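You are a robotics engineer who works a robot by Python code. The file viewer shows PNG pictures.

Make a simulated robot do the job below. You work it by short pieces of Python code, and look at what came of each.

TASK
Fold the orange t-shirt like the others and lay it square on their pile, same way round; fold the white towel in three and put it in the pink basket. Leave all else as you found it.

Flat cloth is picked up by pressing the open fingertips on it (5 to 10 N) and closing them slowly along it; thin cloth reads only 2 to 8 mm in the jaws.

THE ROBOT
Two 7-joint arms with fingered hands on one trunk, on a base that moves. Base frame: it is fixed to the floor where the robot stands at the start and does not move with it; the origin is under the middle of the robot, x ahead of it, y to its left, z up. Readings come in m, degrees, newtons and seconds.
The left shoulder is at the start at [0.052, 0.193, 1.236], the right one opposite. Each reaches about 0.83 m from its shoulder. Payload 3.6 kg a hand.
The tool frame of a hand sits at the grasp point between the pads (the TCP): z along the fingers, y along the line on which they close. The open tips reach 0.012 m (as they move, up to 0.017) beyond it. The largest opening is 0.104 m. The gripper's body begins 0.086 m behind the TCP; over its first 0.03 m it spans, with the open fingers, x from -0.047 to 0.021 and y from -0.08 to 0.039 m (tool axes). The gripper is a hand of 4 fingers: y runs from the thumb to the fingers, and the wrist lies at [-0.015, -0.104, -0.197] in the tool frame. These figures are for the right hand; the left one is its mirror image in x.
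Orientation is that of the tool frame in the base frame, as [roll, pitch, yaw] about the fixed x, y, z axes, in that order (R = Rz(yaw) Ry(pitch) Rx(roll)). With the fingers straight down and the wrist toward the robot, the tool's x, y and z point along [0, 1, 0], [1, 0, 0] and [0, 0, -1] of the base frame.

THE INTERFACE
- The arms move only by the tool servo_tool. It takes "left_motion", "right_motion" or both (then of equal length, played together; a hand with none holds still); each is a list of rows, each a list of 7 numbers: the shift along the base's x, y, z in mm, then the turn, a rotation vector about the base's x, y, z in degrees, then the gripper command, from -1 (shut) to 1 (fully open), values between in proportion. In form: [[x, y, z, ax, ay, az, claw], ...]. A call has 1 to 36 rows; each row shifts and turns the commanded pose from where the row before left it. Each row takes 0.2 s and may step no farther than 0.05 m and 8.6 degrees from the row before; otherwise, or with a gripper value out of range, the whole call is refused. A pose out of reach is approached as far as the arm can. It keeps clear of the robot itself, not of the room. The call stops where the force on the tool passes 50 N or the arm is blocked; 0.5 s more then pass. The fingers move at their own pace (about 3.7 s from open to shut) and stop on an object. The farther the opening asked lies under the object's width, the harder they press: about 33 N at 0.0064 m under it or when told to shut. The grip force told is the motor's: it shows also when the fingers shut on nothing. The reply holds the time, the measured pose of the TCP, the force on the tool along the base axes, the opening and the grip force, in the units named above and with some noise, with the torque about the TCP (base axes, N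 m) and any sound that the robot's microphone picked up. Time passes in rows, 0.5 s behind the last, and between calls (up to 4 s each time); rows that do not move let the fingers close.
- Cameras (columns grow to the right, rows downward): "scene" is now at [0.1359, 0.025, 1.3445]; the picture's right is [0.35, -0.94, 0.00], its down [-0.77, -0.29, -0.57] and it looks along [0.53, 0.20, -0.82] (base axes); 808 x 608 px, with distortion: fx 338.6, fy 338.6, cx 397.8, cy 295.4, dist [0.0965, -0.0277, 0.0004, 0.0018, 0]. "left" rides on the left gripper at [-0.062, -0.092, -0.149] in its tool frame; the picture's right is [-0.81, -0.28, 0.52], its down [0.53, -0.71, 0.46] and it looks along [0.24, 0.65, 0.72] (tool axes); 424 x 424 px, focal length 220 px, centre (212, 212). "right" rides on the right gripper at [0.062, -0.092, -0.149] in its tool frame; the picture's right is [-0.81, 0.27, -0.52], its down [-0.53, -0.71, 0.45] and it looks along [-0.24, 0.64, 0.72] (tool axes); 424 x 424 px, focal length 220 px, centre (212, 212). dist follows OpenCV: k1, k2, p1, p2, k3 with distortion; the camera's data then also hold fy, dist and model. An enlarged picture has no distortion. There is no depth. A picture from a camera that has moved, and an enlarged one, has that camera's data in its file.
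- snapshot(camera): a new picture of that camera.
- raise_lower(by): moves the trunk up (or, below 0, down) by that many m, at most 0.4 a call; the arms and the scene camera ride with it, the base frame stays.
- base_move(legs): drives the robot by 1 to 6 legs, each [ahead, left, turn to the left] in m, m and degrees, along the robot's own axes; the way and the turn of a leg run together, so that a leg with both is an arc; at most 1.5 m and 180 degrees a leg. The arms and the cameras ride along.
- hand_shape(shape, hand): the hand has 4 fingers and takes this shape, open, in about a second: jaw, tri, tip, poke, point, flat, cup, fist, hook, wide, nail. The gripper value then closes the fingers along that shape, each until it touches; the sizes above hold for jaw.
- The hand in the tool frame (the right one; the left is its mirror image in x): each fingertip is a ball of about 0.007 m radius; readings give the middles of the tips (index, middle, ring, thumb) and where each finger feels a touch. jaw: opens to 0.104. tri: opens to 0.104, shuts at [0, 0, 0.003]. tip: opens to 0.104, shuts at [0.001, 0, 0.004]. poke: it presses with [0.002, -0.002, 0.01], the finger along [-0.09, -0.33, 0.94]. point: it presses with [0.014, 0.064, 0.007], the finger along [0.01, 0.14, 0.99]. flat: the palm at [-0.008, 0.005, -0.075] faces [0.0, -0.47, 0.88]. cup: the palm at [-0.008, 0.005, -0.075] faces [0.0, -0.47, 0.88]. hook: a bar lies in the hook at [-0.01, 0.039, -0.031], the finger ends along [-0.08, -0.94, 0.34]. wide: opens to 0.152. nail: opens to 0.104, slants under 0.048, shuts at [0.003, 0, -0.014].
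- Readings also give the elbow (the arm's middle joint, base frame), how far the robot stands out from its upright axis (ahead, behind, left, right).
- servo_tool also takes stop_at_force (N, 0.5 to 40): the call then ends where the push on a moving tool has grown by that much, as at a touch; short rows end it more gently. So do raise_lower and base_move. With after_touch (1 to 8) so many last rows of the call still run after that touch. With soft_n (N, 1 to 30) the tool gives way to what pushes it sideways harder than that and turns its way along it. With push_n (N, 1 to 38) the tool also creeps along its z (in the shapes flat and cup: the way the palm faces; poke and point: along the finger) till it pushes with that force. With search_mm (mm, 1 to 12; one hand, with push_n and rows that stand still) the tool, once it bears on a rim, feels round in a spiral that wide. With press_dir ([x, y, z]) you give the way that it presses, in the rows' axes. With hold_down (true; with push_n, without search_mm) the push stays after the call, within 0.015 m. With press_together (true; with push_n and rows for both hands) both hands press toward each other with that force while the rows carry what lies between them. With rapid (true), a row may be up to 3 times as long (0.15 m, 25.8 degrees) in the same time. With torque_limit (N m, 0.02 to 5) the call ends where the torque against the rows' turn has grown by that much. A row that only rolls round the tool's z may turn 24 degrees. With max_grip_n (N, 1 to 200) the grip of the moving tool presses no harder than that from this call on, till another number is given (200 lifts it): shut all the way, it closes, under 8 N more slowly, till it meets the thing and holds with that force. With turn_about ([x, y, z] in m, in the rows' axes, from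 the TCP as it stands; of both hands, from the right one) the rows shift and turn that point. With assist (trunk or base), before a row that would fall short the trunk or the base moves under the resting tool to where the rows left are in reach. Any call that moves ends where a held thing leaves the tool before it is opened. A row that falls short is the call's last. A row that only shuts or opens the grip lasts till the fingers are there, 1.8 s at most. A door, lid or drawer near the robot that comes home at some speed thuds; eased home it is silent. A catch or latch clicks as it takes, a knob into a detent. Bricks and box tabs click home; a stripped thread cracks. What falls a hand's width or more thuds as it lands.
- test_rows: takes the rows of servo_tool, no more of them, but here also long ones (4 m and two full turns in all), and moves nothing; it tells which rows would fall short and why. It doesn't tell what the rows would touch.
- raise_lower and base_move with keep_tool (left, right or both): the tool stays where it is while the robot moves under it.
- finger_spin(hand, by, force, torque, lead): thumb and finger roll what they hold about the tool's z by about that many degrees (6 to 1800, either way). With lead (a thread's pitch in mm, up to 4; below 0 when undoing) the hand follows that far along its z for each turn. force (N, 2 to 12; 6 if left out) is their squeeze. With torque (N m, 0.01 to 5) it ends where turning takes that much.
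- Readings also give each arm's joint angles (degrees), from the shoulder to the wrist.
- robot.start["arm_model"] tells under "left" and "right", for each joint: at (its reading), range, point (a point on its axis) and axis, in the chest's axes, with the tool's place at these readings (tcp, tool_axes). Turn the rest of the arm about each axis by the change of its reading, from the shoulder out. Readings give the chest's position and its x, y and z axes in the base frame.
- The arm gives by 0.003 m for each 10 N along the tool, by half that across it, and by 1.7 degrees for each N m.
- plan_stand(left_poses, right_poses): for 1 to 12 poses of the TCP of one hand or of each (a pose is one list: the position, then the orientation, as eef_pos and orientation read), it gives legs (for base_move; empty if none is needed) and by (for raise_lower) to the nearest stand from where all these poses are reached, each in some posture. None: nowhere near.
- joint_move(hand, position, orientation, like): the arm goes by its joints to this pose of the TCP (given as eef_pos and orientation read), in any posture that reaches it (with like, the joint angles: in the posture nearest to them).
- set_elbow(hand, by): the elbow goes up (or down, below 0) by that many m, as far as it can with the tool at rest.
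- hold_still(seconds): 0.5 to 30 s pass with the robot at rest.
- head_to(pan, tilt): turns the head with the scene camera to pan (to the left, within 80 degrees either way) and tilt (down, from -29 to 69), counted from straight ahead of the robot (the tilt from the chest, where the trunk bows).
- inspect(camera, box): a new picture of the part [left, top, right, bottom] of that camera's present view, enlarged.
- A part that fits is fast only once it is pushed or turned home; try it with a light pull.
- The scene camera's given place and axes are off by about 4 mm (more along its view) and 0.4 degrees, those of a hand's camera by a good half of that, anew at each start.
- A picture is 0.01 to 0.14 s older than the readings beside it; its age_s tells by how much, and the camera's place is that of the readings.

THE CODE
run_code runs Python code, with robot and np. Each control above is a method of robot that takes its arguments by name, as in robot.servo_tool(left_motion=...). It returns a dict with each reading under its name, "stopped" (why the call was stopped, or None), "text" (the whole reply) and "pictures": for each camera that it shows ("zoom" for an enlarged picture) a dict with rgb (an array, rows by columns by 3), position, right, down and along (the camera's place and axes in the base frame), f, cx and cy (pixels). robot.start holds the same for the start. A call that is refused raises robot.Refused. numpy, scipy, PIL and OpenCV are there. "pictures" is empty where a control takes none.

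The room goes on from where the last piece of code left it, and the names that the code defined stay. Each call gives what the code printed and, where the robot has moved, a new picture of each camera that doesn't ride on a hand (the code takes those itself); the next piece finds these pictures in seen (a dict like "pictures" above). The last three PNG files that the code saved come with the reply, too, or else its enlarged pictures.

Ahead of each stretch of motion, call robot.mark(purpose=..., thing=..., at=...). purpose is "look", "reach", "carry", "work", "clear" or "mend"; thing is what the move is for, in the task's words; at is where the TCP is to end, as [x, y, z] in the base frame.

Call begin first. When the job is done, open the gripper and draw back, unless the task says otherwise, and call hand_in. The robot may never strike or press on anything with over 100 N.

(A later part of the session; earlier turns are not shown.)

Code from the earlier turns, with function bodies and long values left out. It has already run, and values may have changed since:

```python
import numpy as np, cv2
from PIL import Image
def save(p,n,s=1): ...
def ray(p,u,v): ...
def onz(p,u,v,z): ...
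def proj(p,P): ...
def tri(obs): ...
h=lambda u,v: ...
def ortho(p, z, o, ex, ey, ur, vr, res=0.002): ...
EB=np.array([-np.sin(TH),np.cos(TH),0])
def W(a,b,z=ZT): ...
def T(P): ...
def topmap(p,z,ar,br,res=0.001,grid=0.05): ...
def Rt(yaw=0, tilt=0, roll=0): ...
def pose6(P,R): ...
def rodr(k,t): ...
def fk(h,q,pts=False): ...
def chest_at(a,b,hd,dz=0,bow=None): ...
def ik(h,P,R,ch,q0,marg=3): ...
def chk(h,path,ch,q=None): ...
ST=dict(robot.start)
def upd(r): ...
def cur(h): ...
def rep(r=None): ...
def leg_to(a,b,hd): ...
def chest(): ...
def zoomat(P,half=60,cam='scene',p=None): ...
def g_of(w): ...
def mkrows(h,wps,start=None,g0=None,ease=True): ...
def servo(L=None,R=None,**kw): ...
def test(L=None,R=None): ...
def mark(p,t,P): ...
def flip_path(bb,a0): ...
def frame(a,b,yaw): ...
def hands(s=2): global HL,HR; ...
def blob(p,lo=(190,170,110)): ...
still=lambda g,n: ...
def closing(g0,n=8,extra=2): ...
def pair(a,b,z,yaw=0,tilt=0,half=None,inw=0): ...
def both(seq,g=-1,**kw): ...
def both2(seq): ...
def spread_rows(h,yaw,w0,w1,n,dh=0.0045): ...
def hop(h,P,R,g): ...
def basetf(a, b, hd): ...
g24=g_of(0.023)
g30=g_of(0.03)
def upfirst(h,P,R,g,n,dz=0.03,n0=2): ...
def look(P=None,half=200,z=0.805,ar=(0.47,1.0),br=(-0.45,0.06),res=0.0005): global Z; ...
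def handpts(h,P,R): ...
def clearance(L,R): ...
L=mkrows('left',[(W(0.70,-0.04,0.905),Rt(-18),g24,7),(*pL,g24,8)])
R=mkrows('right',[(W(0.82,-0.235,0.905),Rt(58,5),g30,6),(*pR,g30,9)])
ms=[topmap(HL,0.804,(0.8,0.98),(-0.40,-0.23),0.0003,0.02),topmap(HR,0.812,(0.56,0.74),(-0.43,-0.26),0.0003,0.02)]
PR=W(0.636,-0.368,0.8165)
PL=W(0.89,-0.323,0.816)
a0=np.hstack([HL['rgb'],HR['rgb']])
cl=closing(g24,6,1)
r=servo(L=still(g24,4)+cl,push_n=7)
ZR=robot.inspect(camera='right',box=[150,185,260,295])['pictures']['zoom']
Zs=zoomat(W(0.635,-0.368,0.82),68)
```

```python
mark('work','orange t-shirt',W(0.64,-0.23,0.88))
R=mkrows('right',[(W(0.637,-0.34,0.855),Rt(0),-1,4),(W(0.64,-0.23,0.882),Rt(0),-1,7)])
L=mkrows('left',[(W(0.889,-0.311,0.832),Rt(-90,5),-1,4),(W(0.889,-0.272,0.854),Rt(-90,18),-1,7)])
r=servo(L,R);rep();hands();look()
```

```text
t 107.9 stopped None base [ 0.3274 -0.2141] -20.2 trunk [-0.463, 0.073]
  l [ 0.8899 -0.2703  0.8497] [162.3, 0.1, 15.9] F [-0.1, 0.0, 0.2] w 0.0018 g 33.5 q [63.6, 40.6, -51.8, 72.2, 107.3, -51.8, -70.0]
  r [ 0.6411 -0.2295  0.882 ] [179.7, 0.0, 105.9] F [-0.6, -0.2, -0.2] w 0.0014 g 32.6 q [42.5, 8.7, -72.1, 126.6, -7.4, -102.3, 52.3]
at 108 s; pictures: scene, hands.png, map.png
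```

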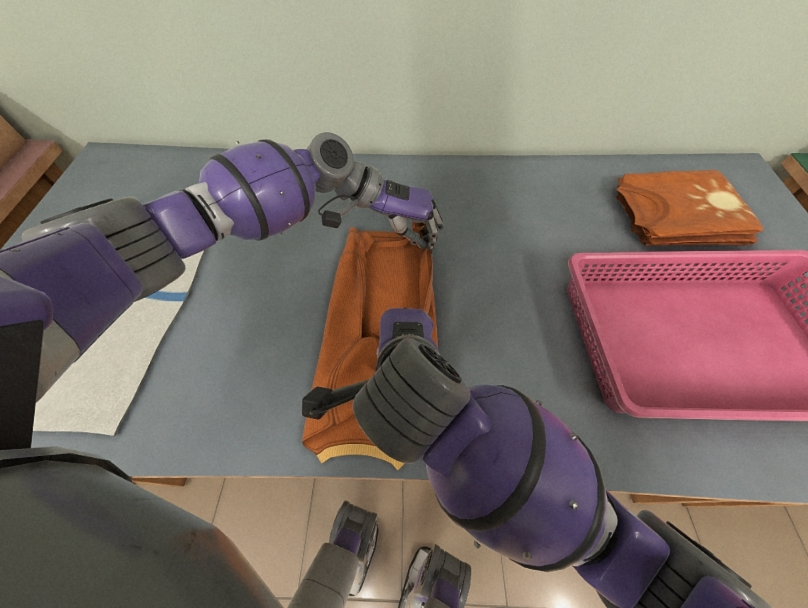

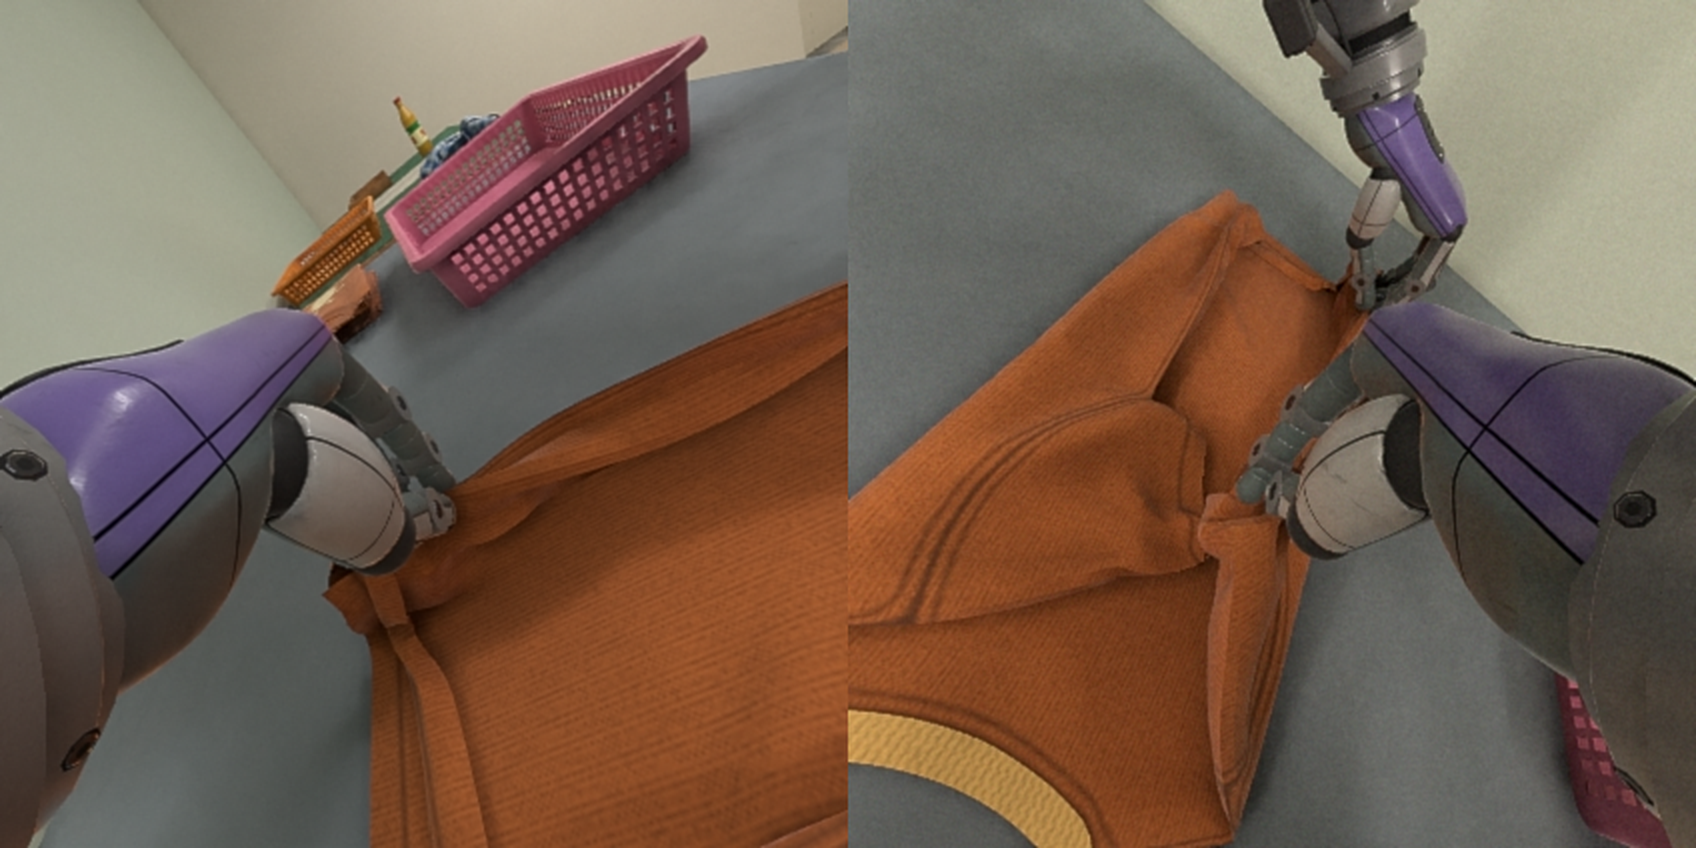

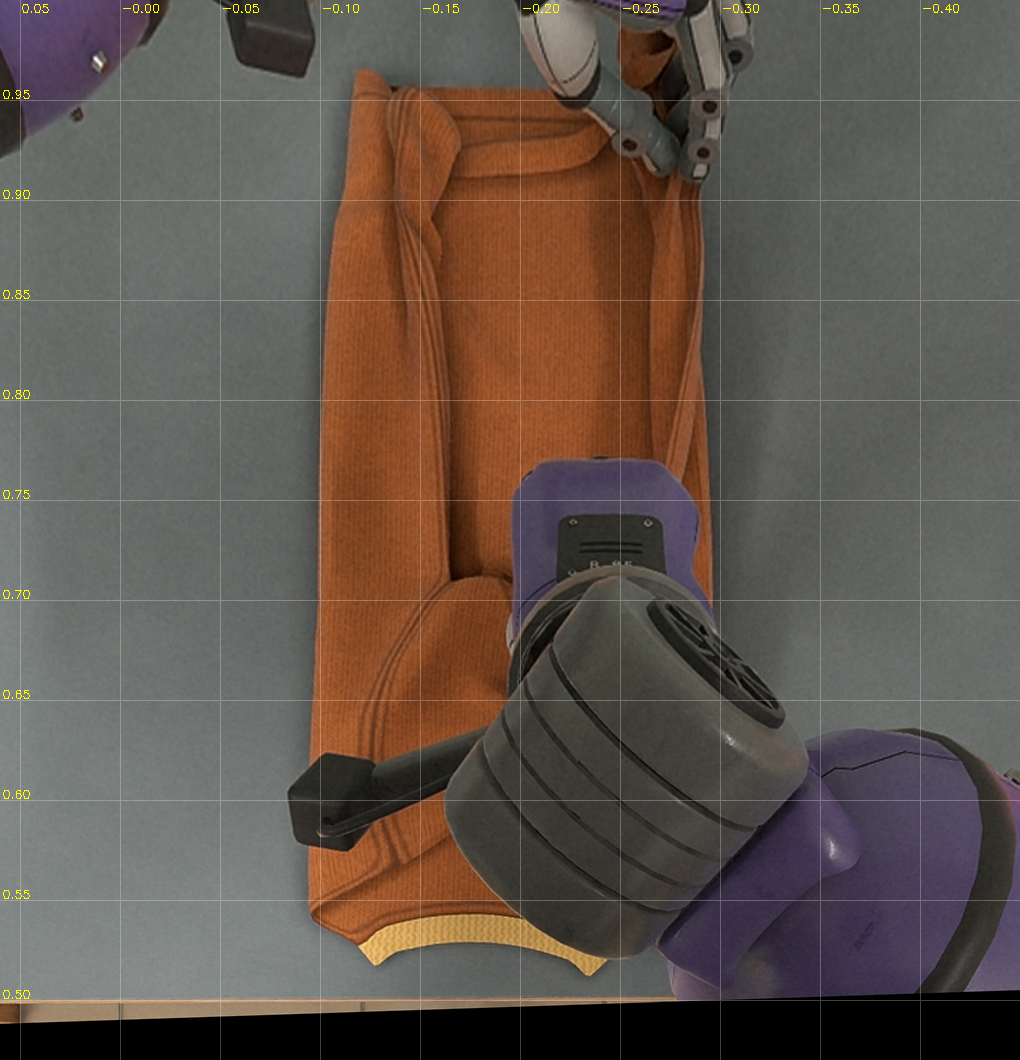

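```python
mark('work','orange t-shirt',W(0.642,-0.153,0.84))
R=mkrows('right',[(W(0.642,-0.185,0.865),Rt(0),-1,4),(W(0.642,-0.153,0.84),Rt(0),-1,4)])
L=mkrows('left',[(W(0.89,-0.248,0.843),Rt(-90,27),-1,4),(W(0.89,-0.234,0.827),Rt(-90,34),-1,4)])
r=servo(L,R);rep();hands();look()
Image.fromarray(topmap(HR,0.806,(0.47,1.0),(-0.4,0.0),0.0006)).save('b.png')
```

```text
t 110.4 stopped None base [ 0.3274 -0.2141] -20.2 trunk [-0.463, 0.073]
  l [ 0.8895 -0.2341  0.8277] [145.9, -0.2, 15.8] F [-0.4, -0.2, 0.2] w 0.0018 g 32.5 q [52.9, 37.5, -37.1, 58.5, 125.6, -61.5, -97.9]
  r [ 0.6413 -0.1531  0.8406] [-179.8, 0.0, 105.9] F [-0.5, 0.1, -0.1] w 0.0014 g 32.9 q [40.3, -1.4, -79.3, 111.0, -13.7, -97.1, 57.7]
at 111 s; pictures: scene, hands.png, map.png, b.png
```

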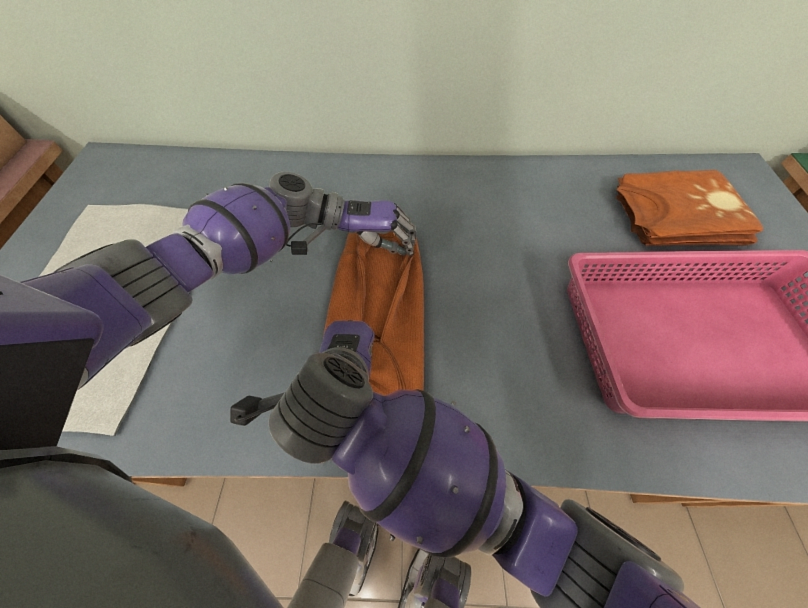

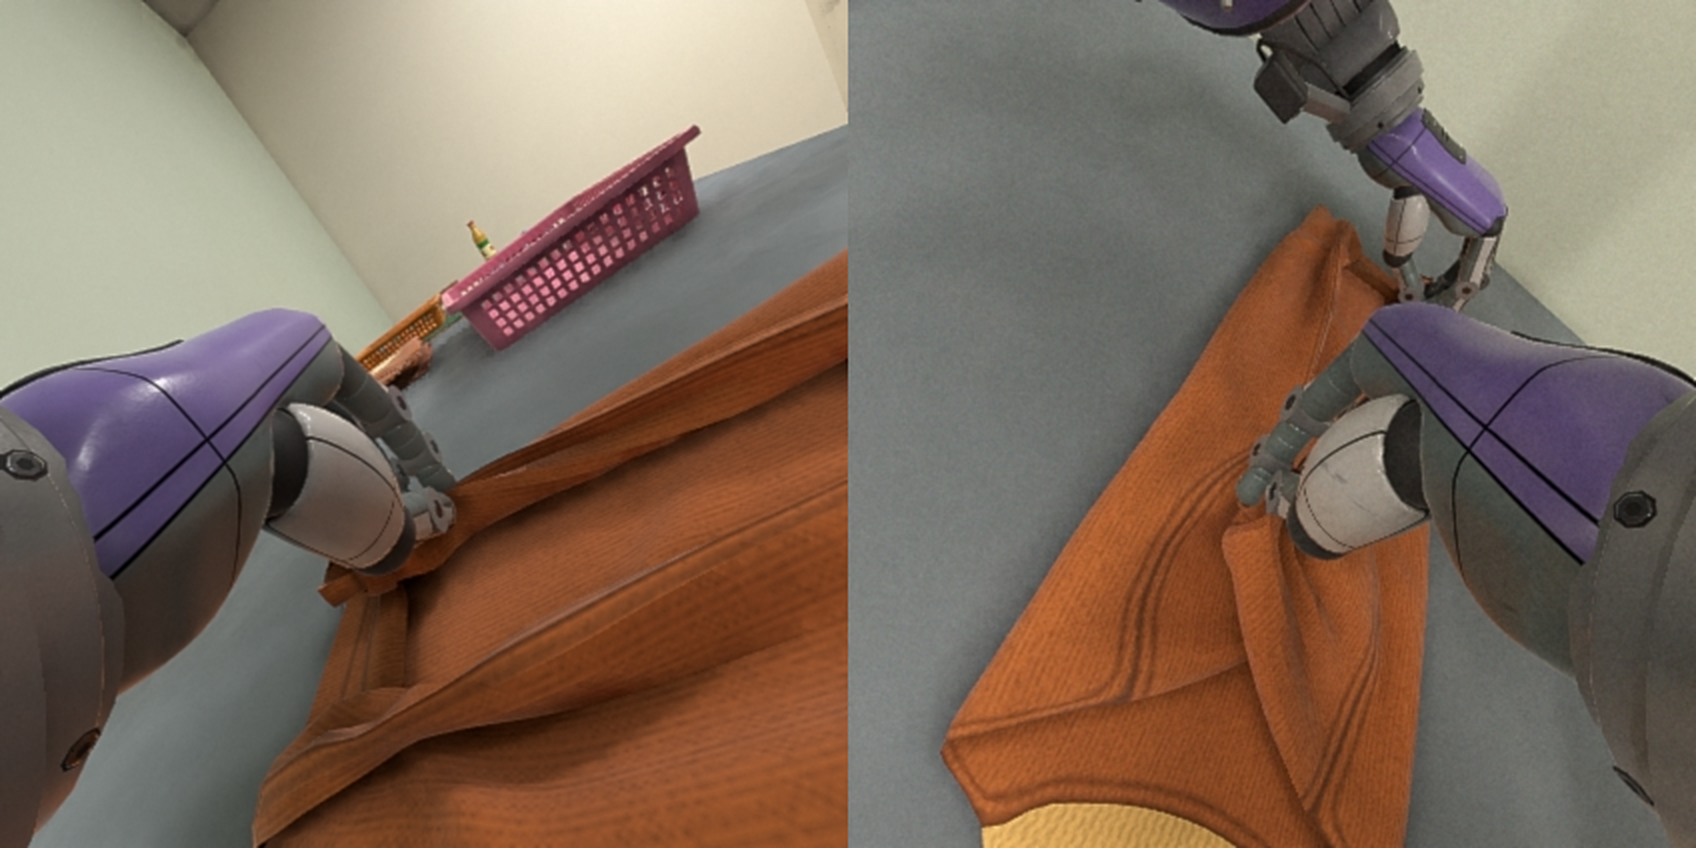

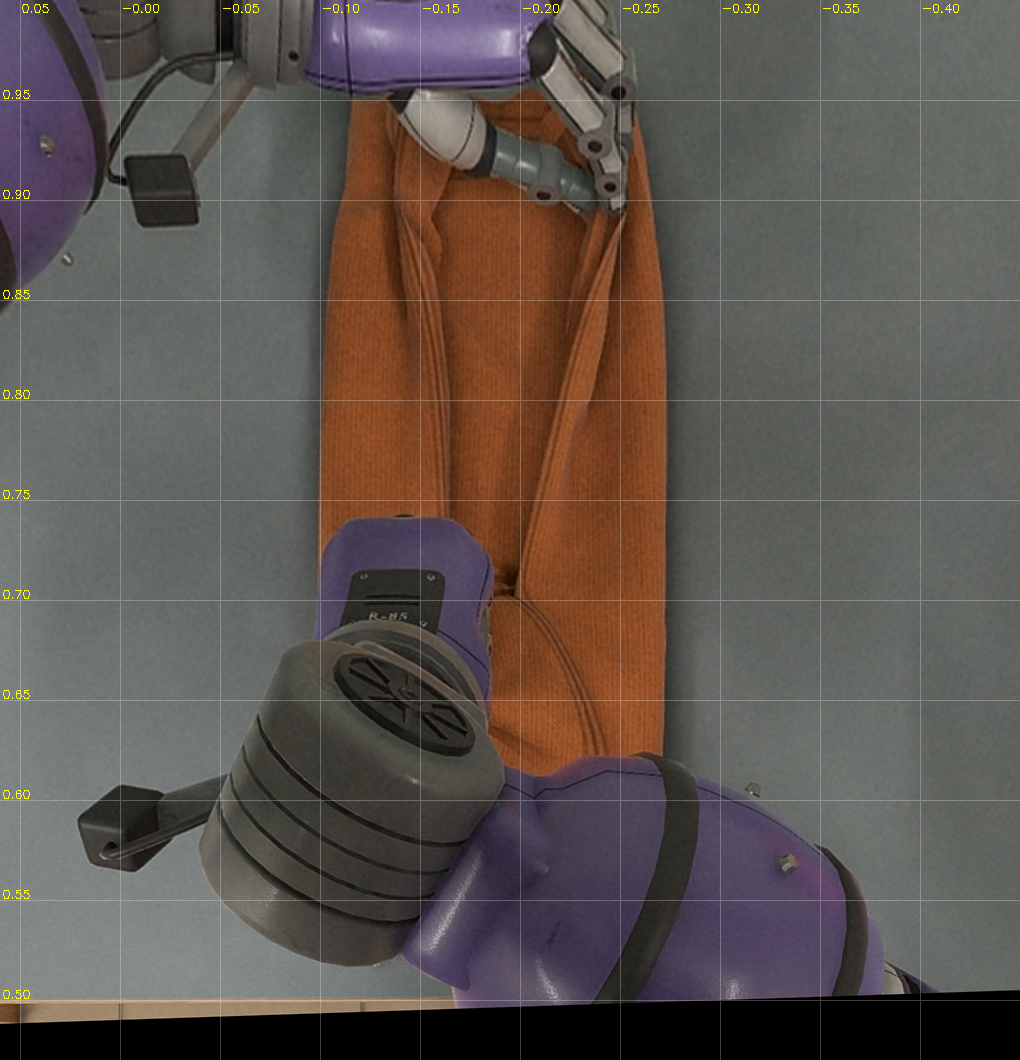

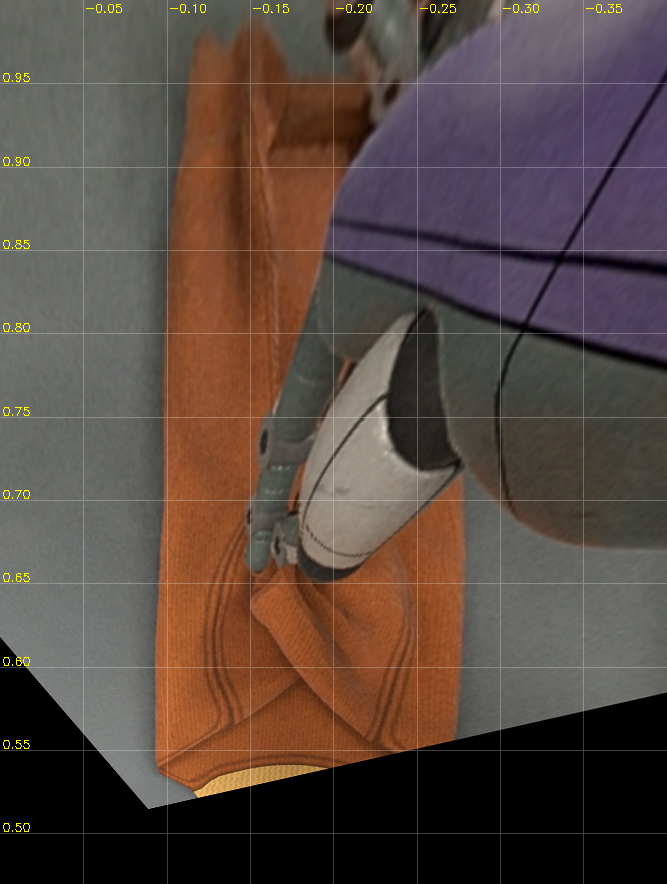

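```python
mark('clear','orange t-shirt',W(0.642,-0.15,0.90))
R=mkrows('right',[(W(0.642,-0.153,0.831),Rt(0),-1,3),(W(0.642,-0.151,0.831),Rt(0),g_of(0.034),7),(W(0.642,-0.15,0.90),Rt(0),g_of(0.034),5)])
L=mkrows('left',[(W(0.89,-0.248,0.826),Rt(-90,34),-1,3),(W(0.89,-0.246,0.826),Rt(-90,34),g_of(0.012),3),(W(0.89,-0.228,0.828),Rt(-90,31),g24,4),(W(0.886,-0.17,0.89),Rt(-80,18),g24,5)])
r=servo(L,R);rep();hands();look()
```

```text
t 114.3 stopped None base [ 0.3273 -0.2141] -20.2 trunk [-0.463, 0.073]
  l [ 0.8861 -0.1695  0.8897] [161.9, -0.2, 26.1] F [0.2, -0.4, -0.2] w 0.0206 g 0.1 q [54.5, 59.6, -45.6, 88.3, 112.9, -45.0, -63.9]
  r [ 0.6421 -0.1499  0.8994] [-180.0, 0.0, 106.0] F [-0.8, 0.0, -0.2] w 0.0341 g 0.2 q [54.0, -4.1, -83.8, 116.9, -1.9, -108.8, 66.4]
at 114 s; pictures: scene, hands.png, map.png
```

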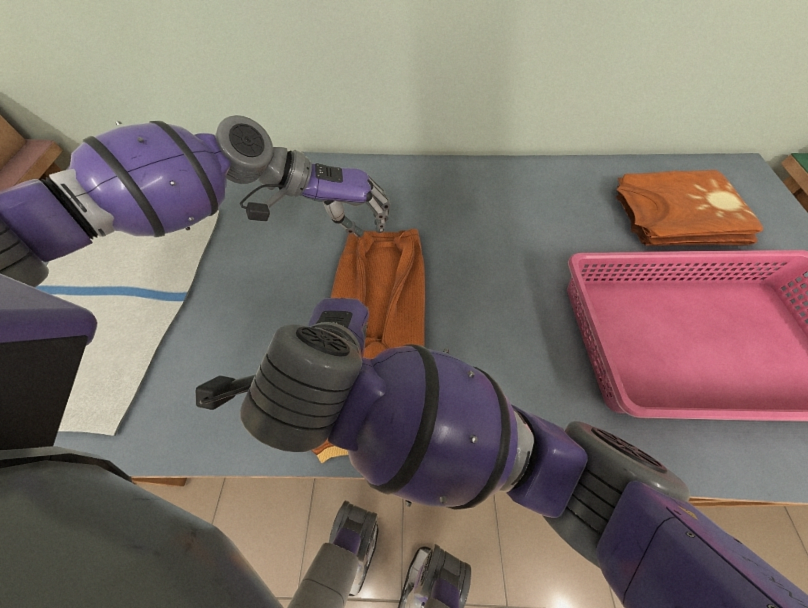

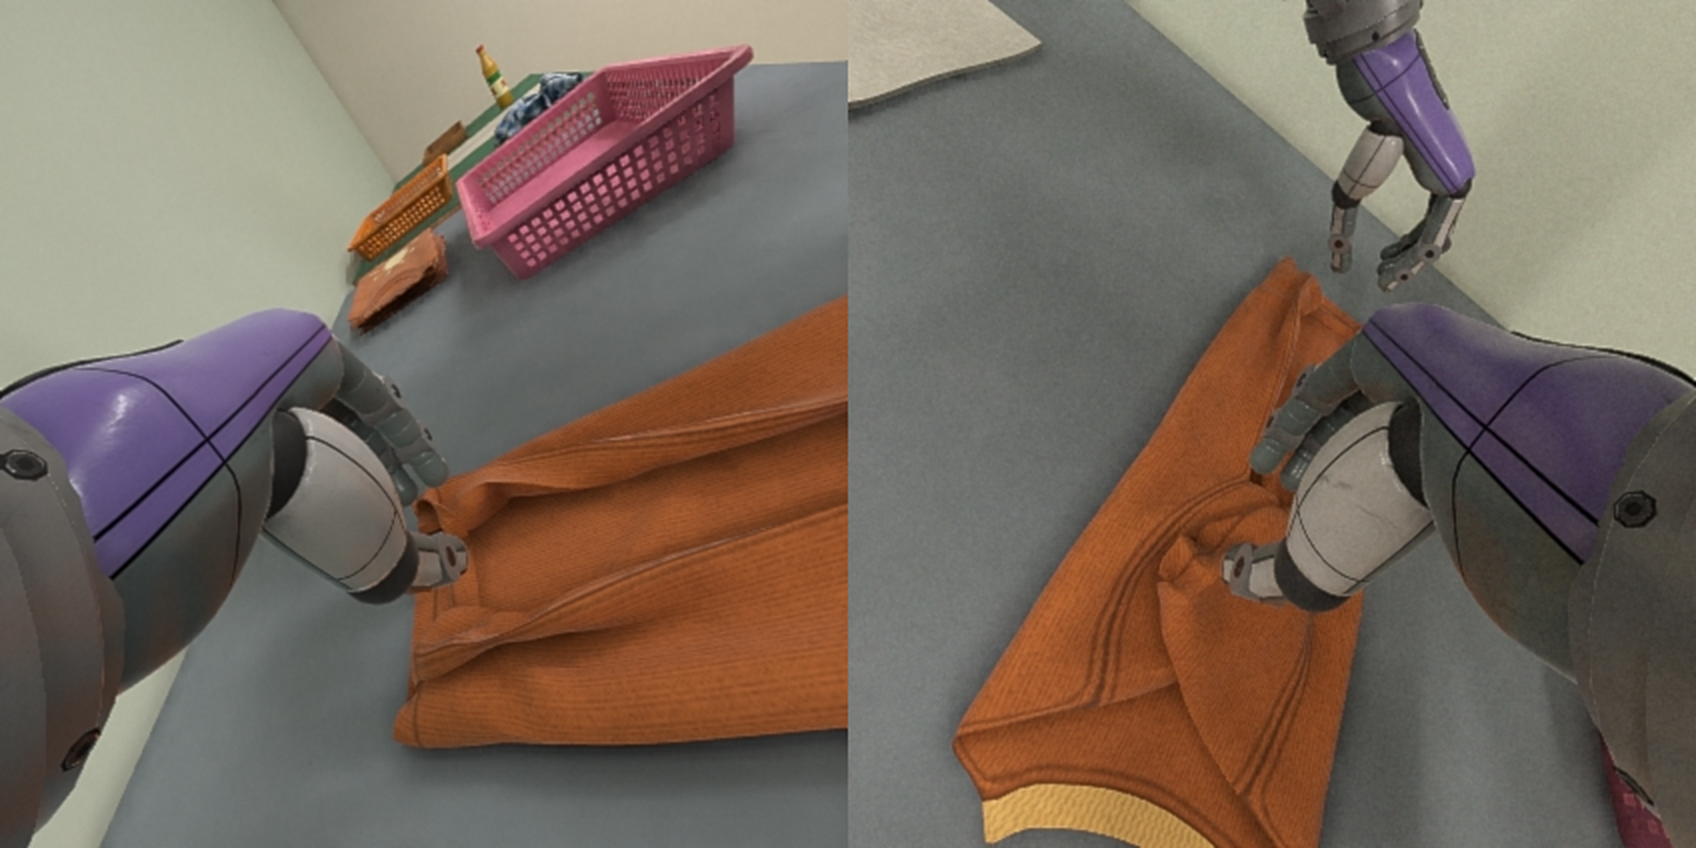

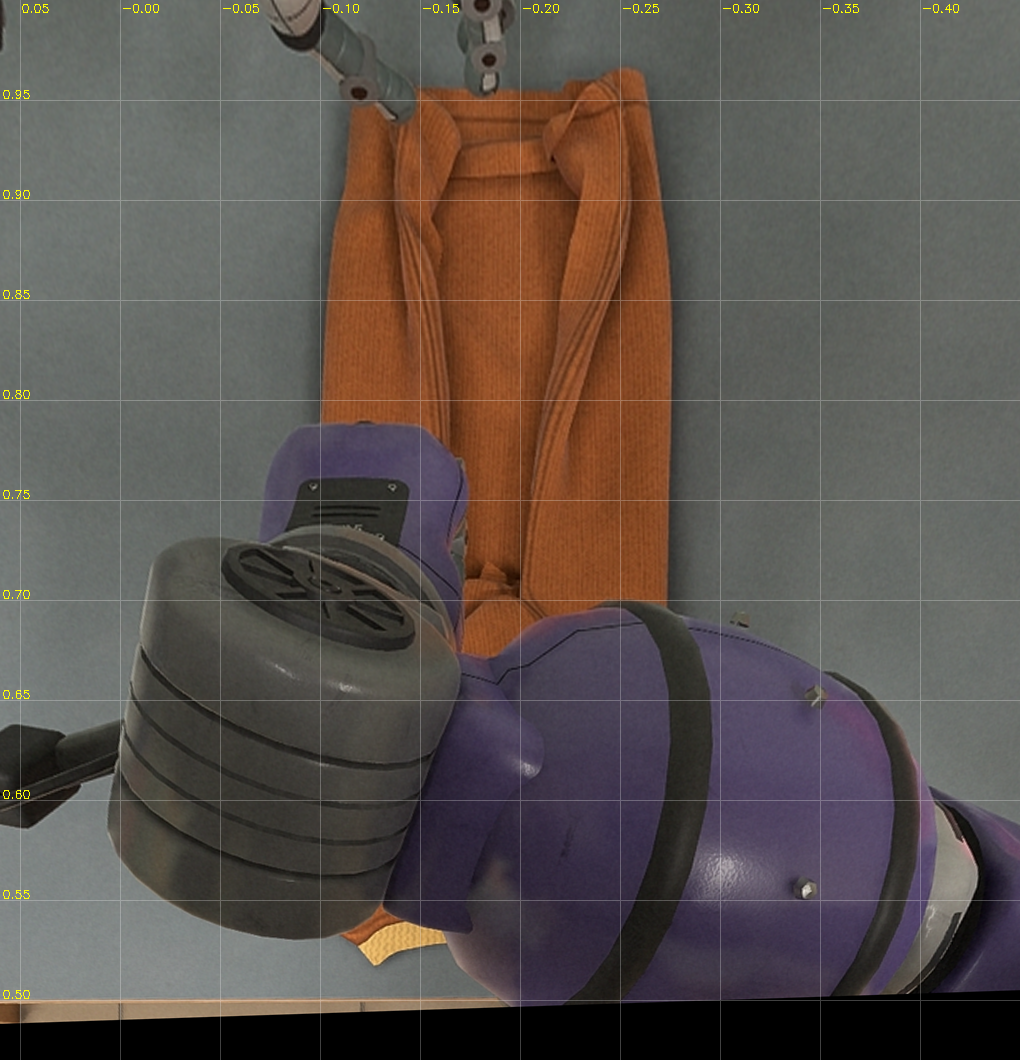

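```python
rep()
p=robot.snapshot(camera='left')['pictures']['left'];print(T(p['position']),T(HL['position']))
def hemfold(h,bc,hs):
    s=1 if h=='left' else -1
    return [(W(a,bc+s*hs,z),Rt(-s*y,t,-s*ro)) for a,z,y,t,ro in [(0.927,0.89,25,0,6),(0.927,0.815,25,0,6),(0.88,0.90,25,5,6),(0.75,0.96,25,12,6),(0.63,0.92,28,20,6),(0.56,0.845,30,25,6),(0.54,0.90,30,20,6)]]
print(T(Rt(-25,0,-6)@np.array([0,0,-0.2])),T(Rt(-25,0,0)@np.array([0,0,-0.2])))
for A in(0.24,0.27):
    print(A);chk('left',hemfold('left',-0.19,0.057),chest_at(A,-0.19,0),[60,25,-50,80,20,-60,30])
```

```text
t 114.3 stopped None base [ 0.3273 -0.2141] -20.2 trunk [-0.463, 0.073]
  l [ 0.8861 -0.1695  0.8897] [161.9, -0.2, 26.1] F [0.2, -0.4, -0.2] w 0.0206 g 0.1 q [54.5, 59.6, -45.6, 88.3, 112.9, -45.0, -63.9]
  r [ 0.6421 -0.1499  0.8994] [-180.0, 0.0, 106.0] F [-0.8, 0.0, -0.2] w 0.0341 g 0.2 q [54.0, -4.1, -83.8, 116.9, -1.9, -108.8, 66.4]
[ 0.8022 -0.0489  1.0033] [ 0.8022 -0.0489  1.0033]
[0.0088 0.0189 0.1989] [0.  0.  0.2]
0.24
l [ 0.927 -0.133  0.89 ] err 0 0.0 [ 80.   8. -40.  44.  47. -56.  -6.] elb [0.57 0.03 1.09] wr [ 0.85 -0.06  1.08]
l [ 0.927 -0.133  0.815] err 0 0.0 [ 84.  -2. -35.  12.  53. -40. -26.] elb [ 0.58 -0.03  1.12] wr [ 0.85 -0.06  1.01]
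l [ 0.88  -0.133  0.9  ] err 0 0.0 [ 66.  14. -34.  73.  37. -63.   4.] elb [0.52 0.06 1.03] wr [ 0.78 -0.05  1.08]
l [ 0.75  -0.133  0.96 ] err 0 0.0 [ 47.  24. -29. 117.  29. -76.  20.] elb [0.44 0.12 0.99] wr [ 0.63 -0.04  1.13]
l [ 0.63  -0.133  0.92 ] err 0 0.0 [ 18.  32. -27. 138.  16. -60.  22.] elb [0.3  0.16 0.96] wr [ 0.5  -0.03  1.07]
l [ 0.56  -0.133  0.845] err 0 0.0 [ -6.  33. -26. 134.   3. -33.  19.] elb [0.19 0.16 0.98] wr [ 0.42 -0.02  0.98]
l [ 0.54  -0.133  0.9  ] err 28 1.8 [-11.   7.  -9. 141.  26. -54. -19.] elb [0.15 0.04 0.96] wr [ 0.43 -0.02  1.02]
0.27
l [ 0.927 -0.133  0.89 ] err 0 0.0 [ 75.  14. -43.  59.  45. -60.   3.] elb [0.58 0.06 1.07] wr [ 0.85 -0.06  1.08]
l [ 0.927 -0.133  0.815] err 0 0.0 [ 72.   9. -44.  46.  47. -49.  -4.] elb [0.58 0.03 1.06] wr [ 0.85 -0.06  1.01]
l [ 0.88  -0.133  0.9  ] err 0 0.0 [ 64.  21. -41.  82.  39. -62.  13.] elb [0.54 0.1  1.03] wr [ 0.78 -0.05  1.08]
l [ 0.75  -0.133  0.96 ] err 0 0.0 [ 48.  32. -35. 124.  29. -74.  29.] elb [0.46 0.15 1.  ] wr [ 0.63 -0.04  1.13]
l [ 0.63  -0.133  0.92 ] err 9 0.5 [  9.  26. -22. 141.  16. -60.  14.] elb [0.29 0.13 0.95] wr [ 0.51 -0.03  1.06]
l [ 0.56  -0.133  0.845] err 0 0.0 [-15.  28. -21. 136.   6. -30.   9.] elb [0.18 0.14 0.99] wr [ 0.42 -0.02  0.98]
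l [ 0.54  -0.133  0.9  ] err 39 3.0 [-20.  -0.  -5. 141.  33. -51. -35.] elb [ 0.14 -0.    0.98] wr [ 0.43 -0.02  1.  ]
at 114 s; pictures: none, as the robot has not moved
```

```python
g34=g_of(0.034)
RL=Rt(-25,0,-6);RR=Rt(25,0,6)
PL=W(0.925,-0.131,0.885);PR=W(0.925,-0.249,0.885)
L=mkrows('left',[(W(0.905,-0.115,0.897),Rt(-50,8,-3),g34,5),(PL,RL,g34,7)])
R=mkrows('right',[(W(0.75,-0.245,0.905),Rt(15,0,3),g34,6),(PR,RR,g34,6)])
print(clearance(L,R));test(L,R)
```

```text
[0.136 0.144 0.15  0.15  0.142 0.132 0.119 0.106 0.091 0.076 0.063 0.057]
every row is in reach
left fingertips at the last pose, as now bent (base frame): [[0.942, 0.118, 0.881], [0.945, 0.135, 0.88], [0.949, 0.152, 0.882], [0.907, 0.13, 0.882]]
right fingertips at the last pose, as now bent (base frame): [[0.972, 0.035, 0.882], [0.983, 0.022, 0.88], [0.995, 0.009, 0.882], [0.939, -0.002, 0.882]]
at 114 s; pictures: scene
```

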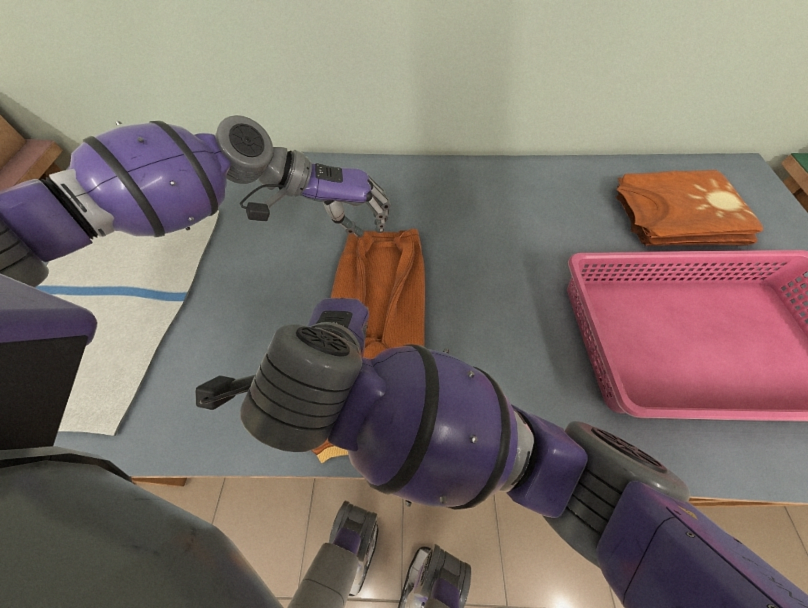

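```python
mark('reach','orange t-shirt',PL)
r=servo(L,R)
r=upd(robot.base_move(legs=[leg_to(0.262,-0.19,0)],keep_tool='both'));rep()
r=upd(robot.head_to(pan=0,tilt=58))
hands();look()
```

```text
t 120.5 stopped None base [ 0.2628 -0.1939] 0.1 trunk [-0.463, 0.073]
  l [ 0.9256 -0.1305  0.8845] [-179.7, 6.4, 81.1] F [0.2, -0.2, -0.2] w 0.0324 g 0.0 q [82.0, 17.6, -60.0, 56.0, 57.8, -52.4, 7.4]
  r [ 0.9261 -0.2482  0.8847] [179.9, -6.2, 131.1] F [-0.5, -0.8, 0.0] w 0.0341 g 0.0 q [81.9, 18.2, -60.5, 56.7, 57.7, -51.9, 8.1]
at 122 s; pictures: scene, hands.png, map.png
```

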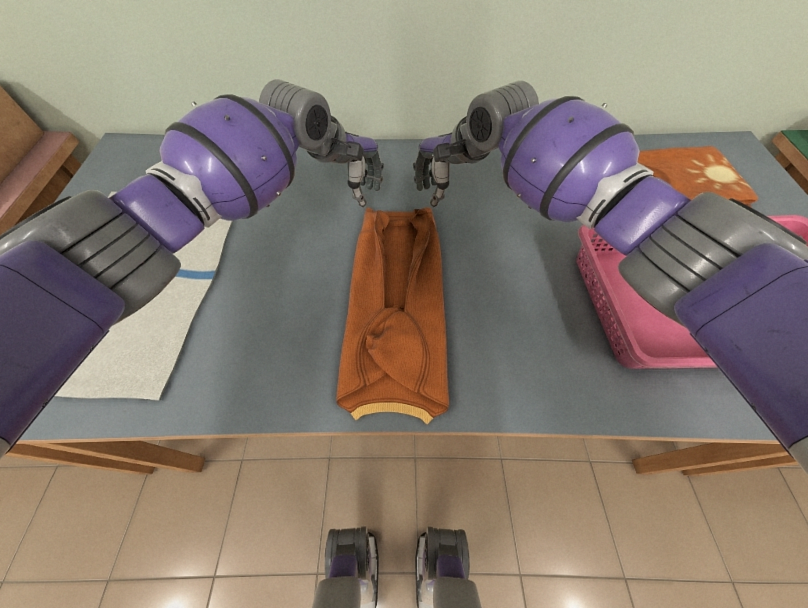

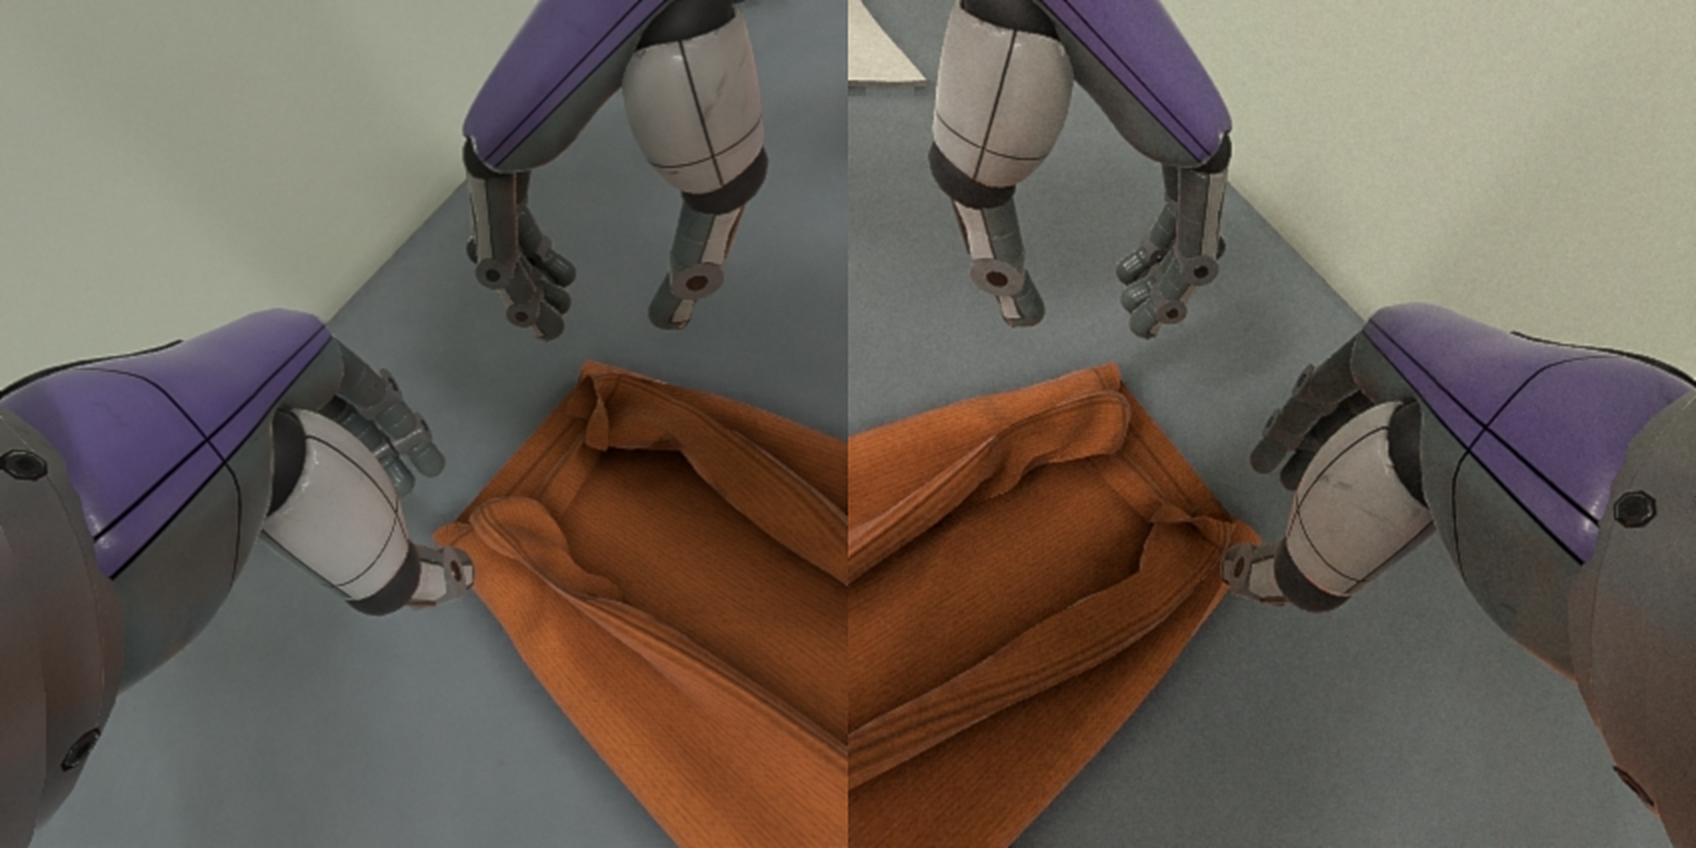

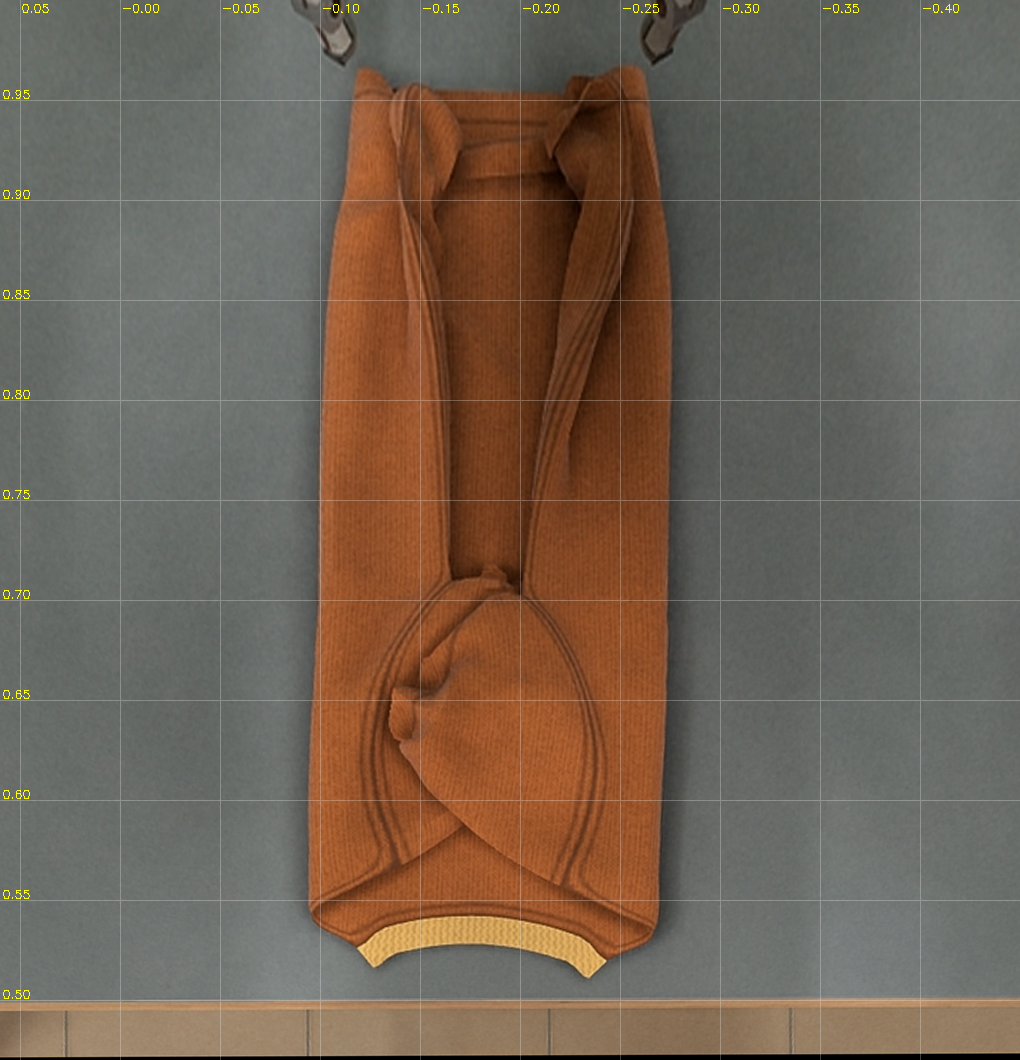

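```python
PL=W(0.923,-0.135,0.82);PR=W(0.923,-0.245,0.82)
mark('reach','orange t-shirt',PL)
L=mkrows('left',[(W(0.924,-0.125,0.845),RL,g34,3),(PL,RL,g34,4)]);R=mkrows('right',[(W(0.924,-0.255,0.845),RR,g34,3),(PR,RR,g34,4)])
print(clearance(L,R))
r=servo(L,R);rep()
r=servo(still(g34,4),still(g34,4),push_n=7);rep();hands();a0=np.hstack([HL['rgb'],HR['rgb']]);Image.fromarray(a0).save('a.png')
```

```text
[0.062 0.067 0.069 0.067 0.062 0.054 0.049]
t 123.4 stopped None base [ 0.2628 -0.1939] 0.1 trunk [-0.463, 0.073]
  l [ 0.923  -0.1352  0.8195] [179.9, 6.1, 81.1] F [0.0, -0.2, 0.3] w 0.0324 g 0.0 q [77.8, 12.8, -59.7, 45.5, 57.7, -43.9, 1.1]
  r [ 0.9231 -0.2446  0.8203] [179.9, -6.2, 131.1] F [0.0, -1.1, -0.1] w 0.0341 g 0.0 q [77.9, 13.3, -60.2, 46.1, 58.2, -43.8, 1.4]
t 124.7 stopped None base [ 0.2628 -0.1939] 0.1 trunk [-0.463, 0.073]
  l [ 0.9226 -0.1367  0.8147] [179.6, 6.2, 81.1] F [0.6, 1.0, 5.2] w 0.0329 g 0.0 q [77.4, 12.1, -59.5, 44.2, 57.9, -42.9, 0.2]
  r [ 0.923  -0.2445  0.8143] [179.8, -6.2, 131.1] F [-0.2, -1.6, 6.9] w 0.0346 g 0.0 q [77.6, 12.5, -59.9, 44.1, 58.6, -42.8, 0.0]
at 125 s; pictures: scene, hands.png, a.png
```

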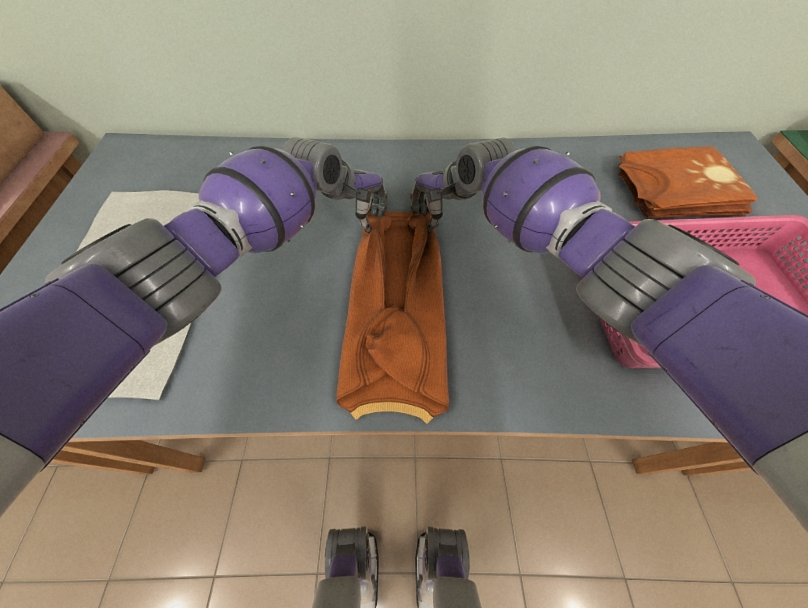

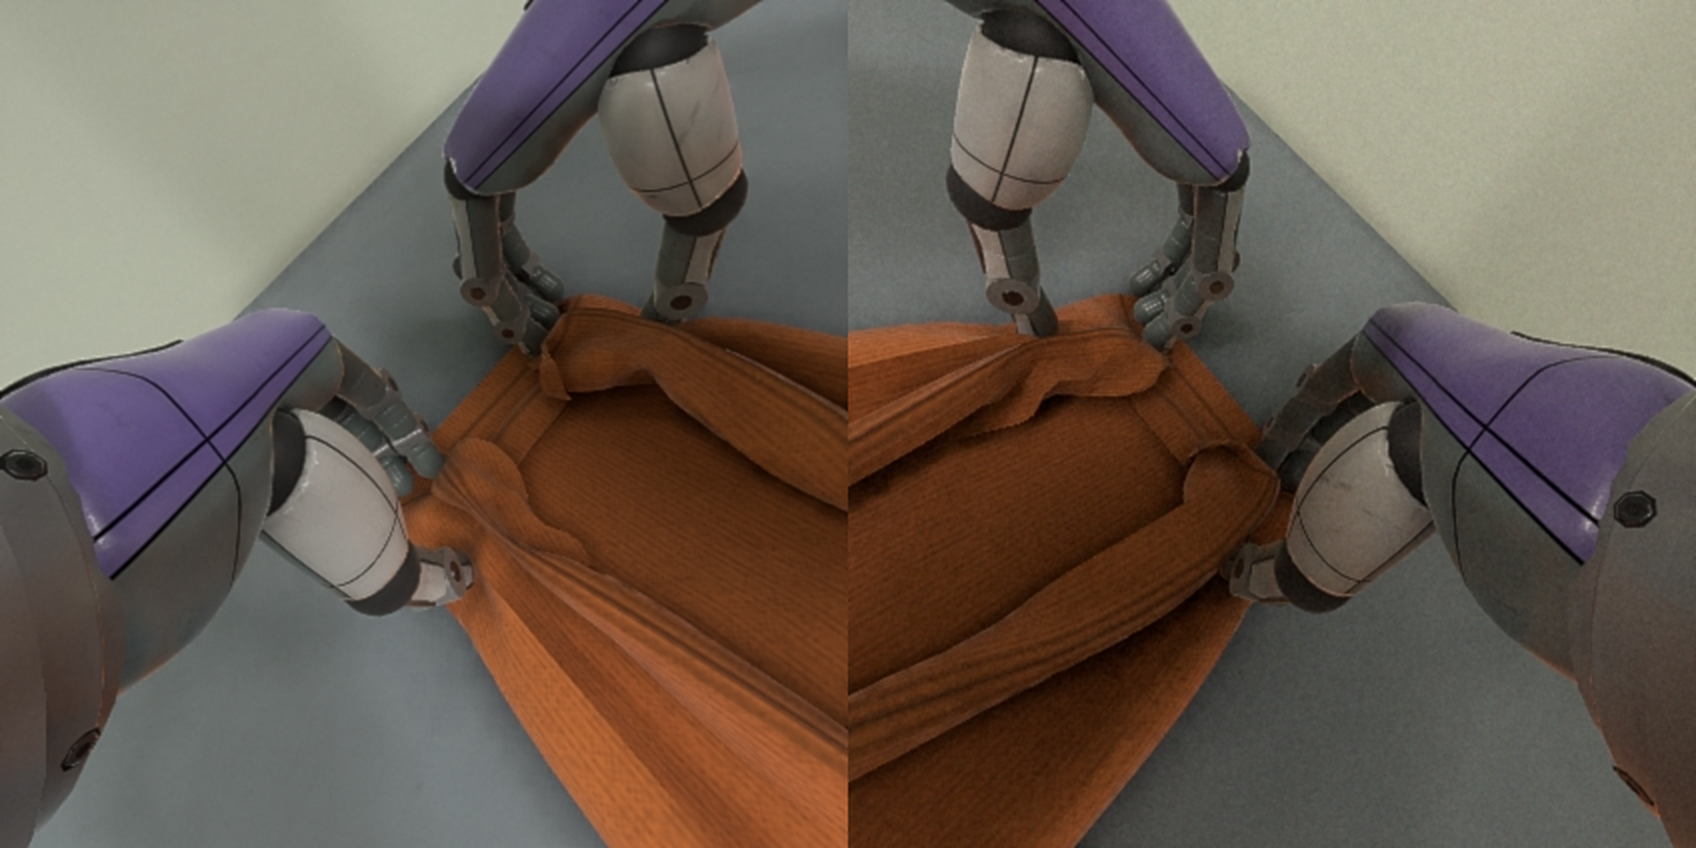

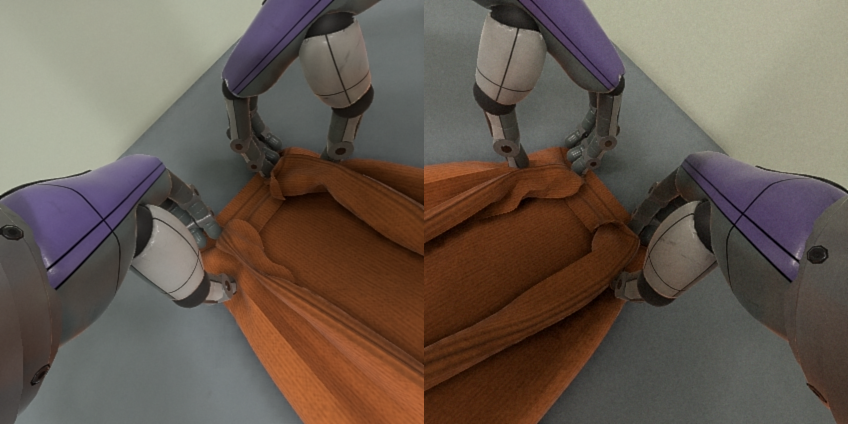

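```python
mark('work','orange t-shirt',cur('left')[0])
r=servo(closing(g34,7,1),closing(g34,7,1),push_n=7);rep();hands();look();print(ST['left_fingertips'],ST['right_fingertips'])
```

```text
t 128.2 stopped None base [ 0.2628 -0.1939] 0.1 trunk [-0.463, 0.073]
  l [ 0.923  -0.1377  0.8133] [179.6, 6.1, 80.9] F [0.8, 0.5, 6.6] w 0.007 g 33.5 q [77.5, 11.7, -59.4, 43.4, 58.1, -42.6, -0.4]
  r [ 0.923  -0.2435  0.8124] [179.6, -6.2, 131.1] F [-0.9, -1.0, 7.7] w 0.0038 g 33.1 q [77.4, 12.3, -59.8, 43.7, 58.6, -42.4, -0.3]
[[-0.0053, 0.013, 0.0041], [0.0102, 0.0105, 0.0029], [0.0284, 0.0059, -0.0004], [-0.0017, -0.0042, 0.001]] [[0.0076, 0.0111, 0.0045], [-0.0126, 0.008, 0.0034], [-0.0268, 0.005, 0.0006], [0.0011, -0.0013, 0.0]]
at 128 s; pictures: scene, hands.png, map.png
```

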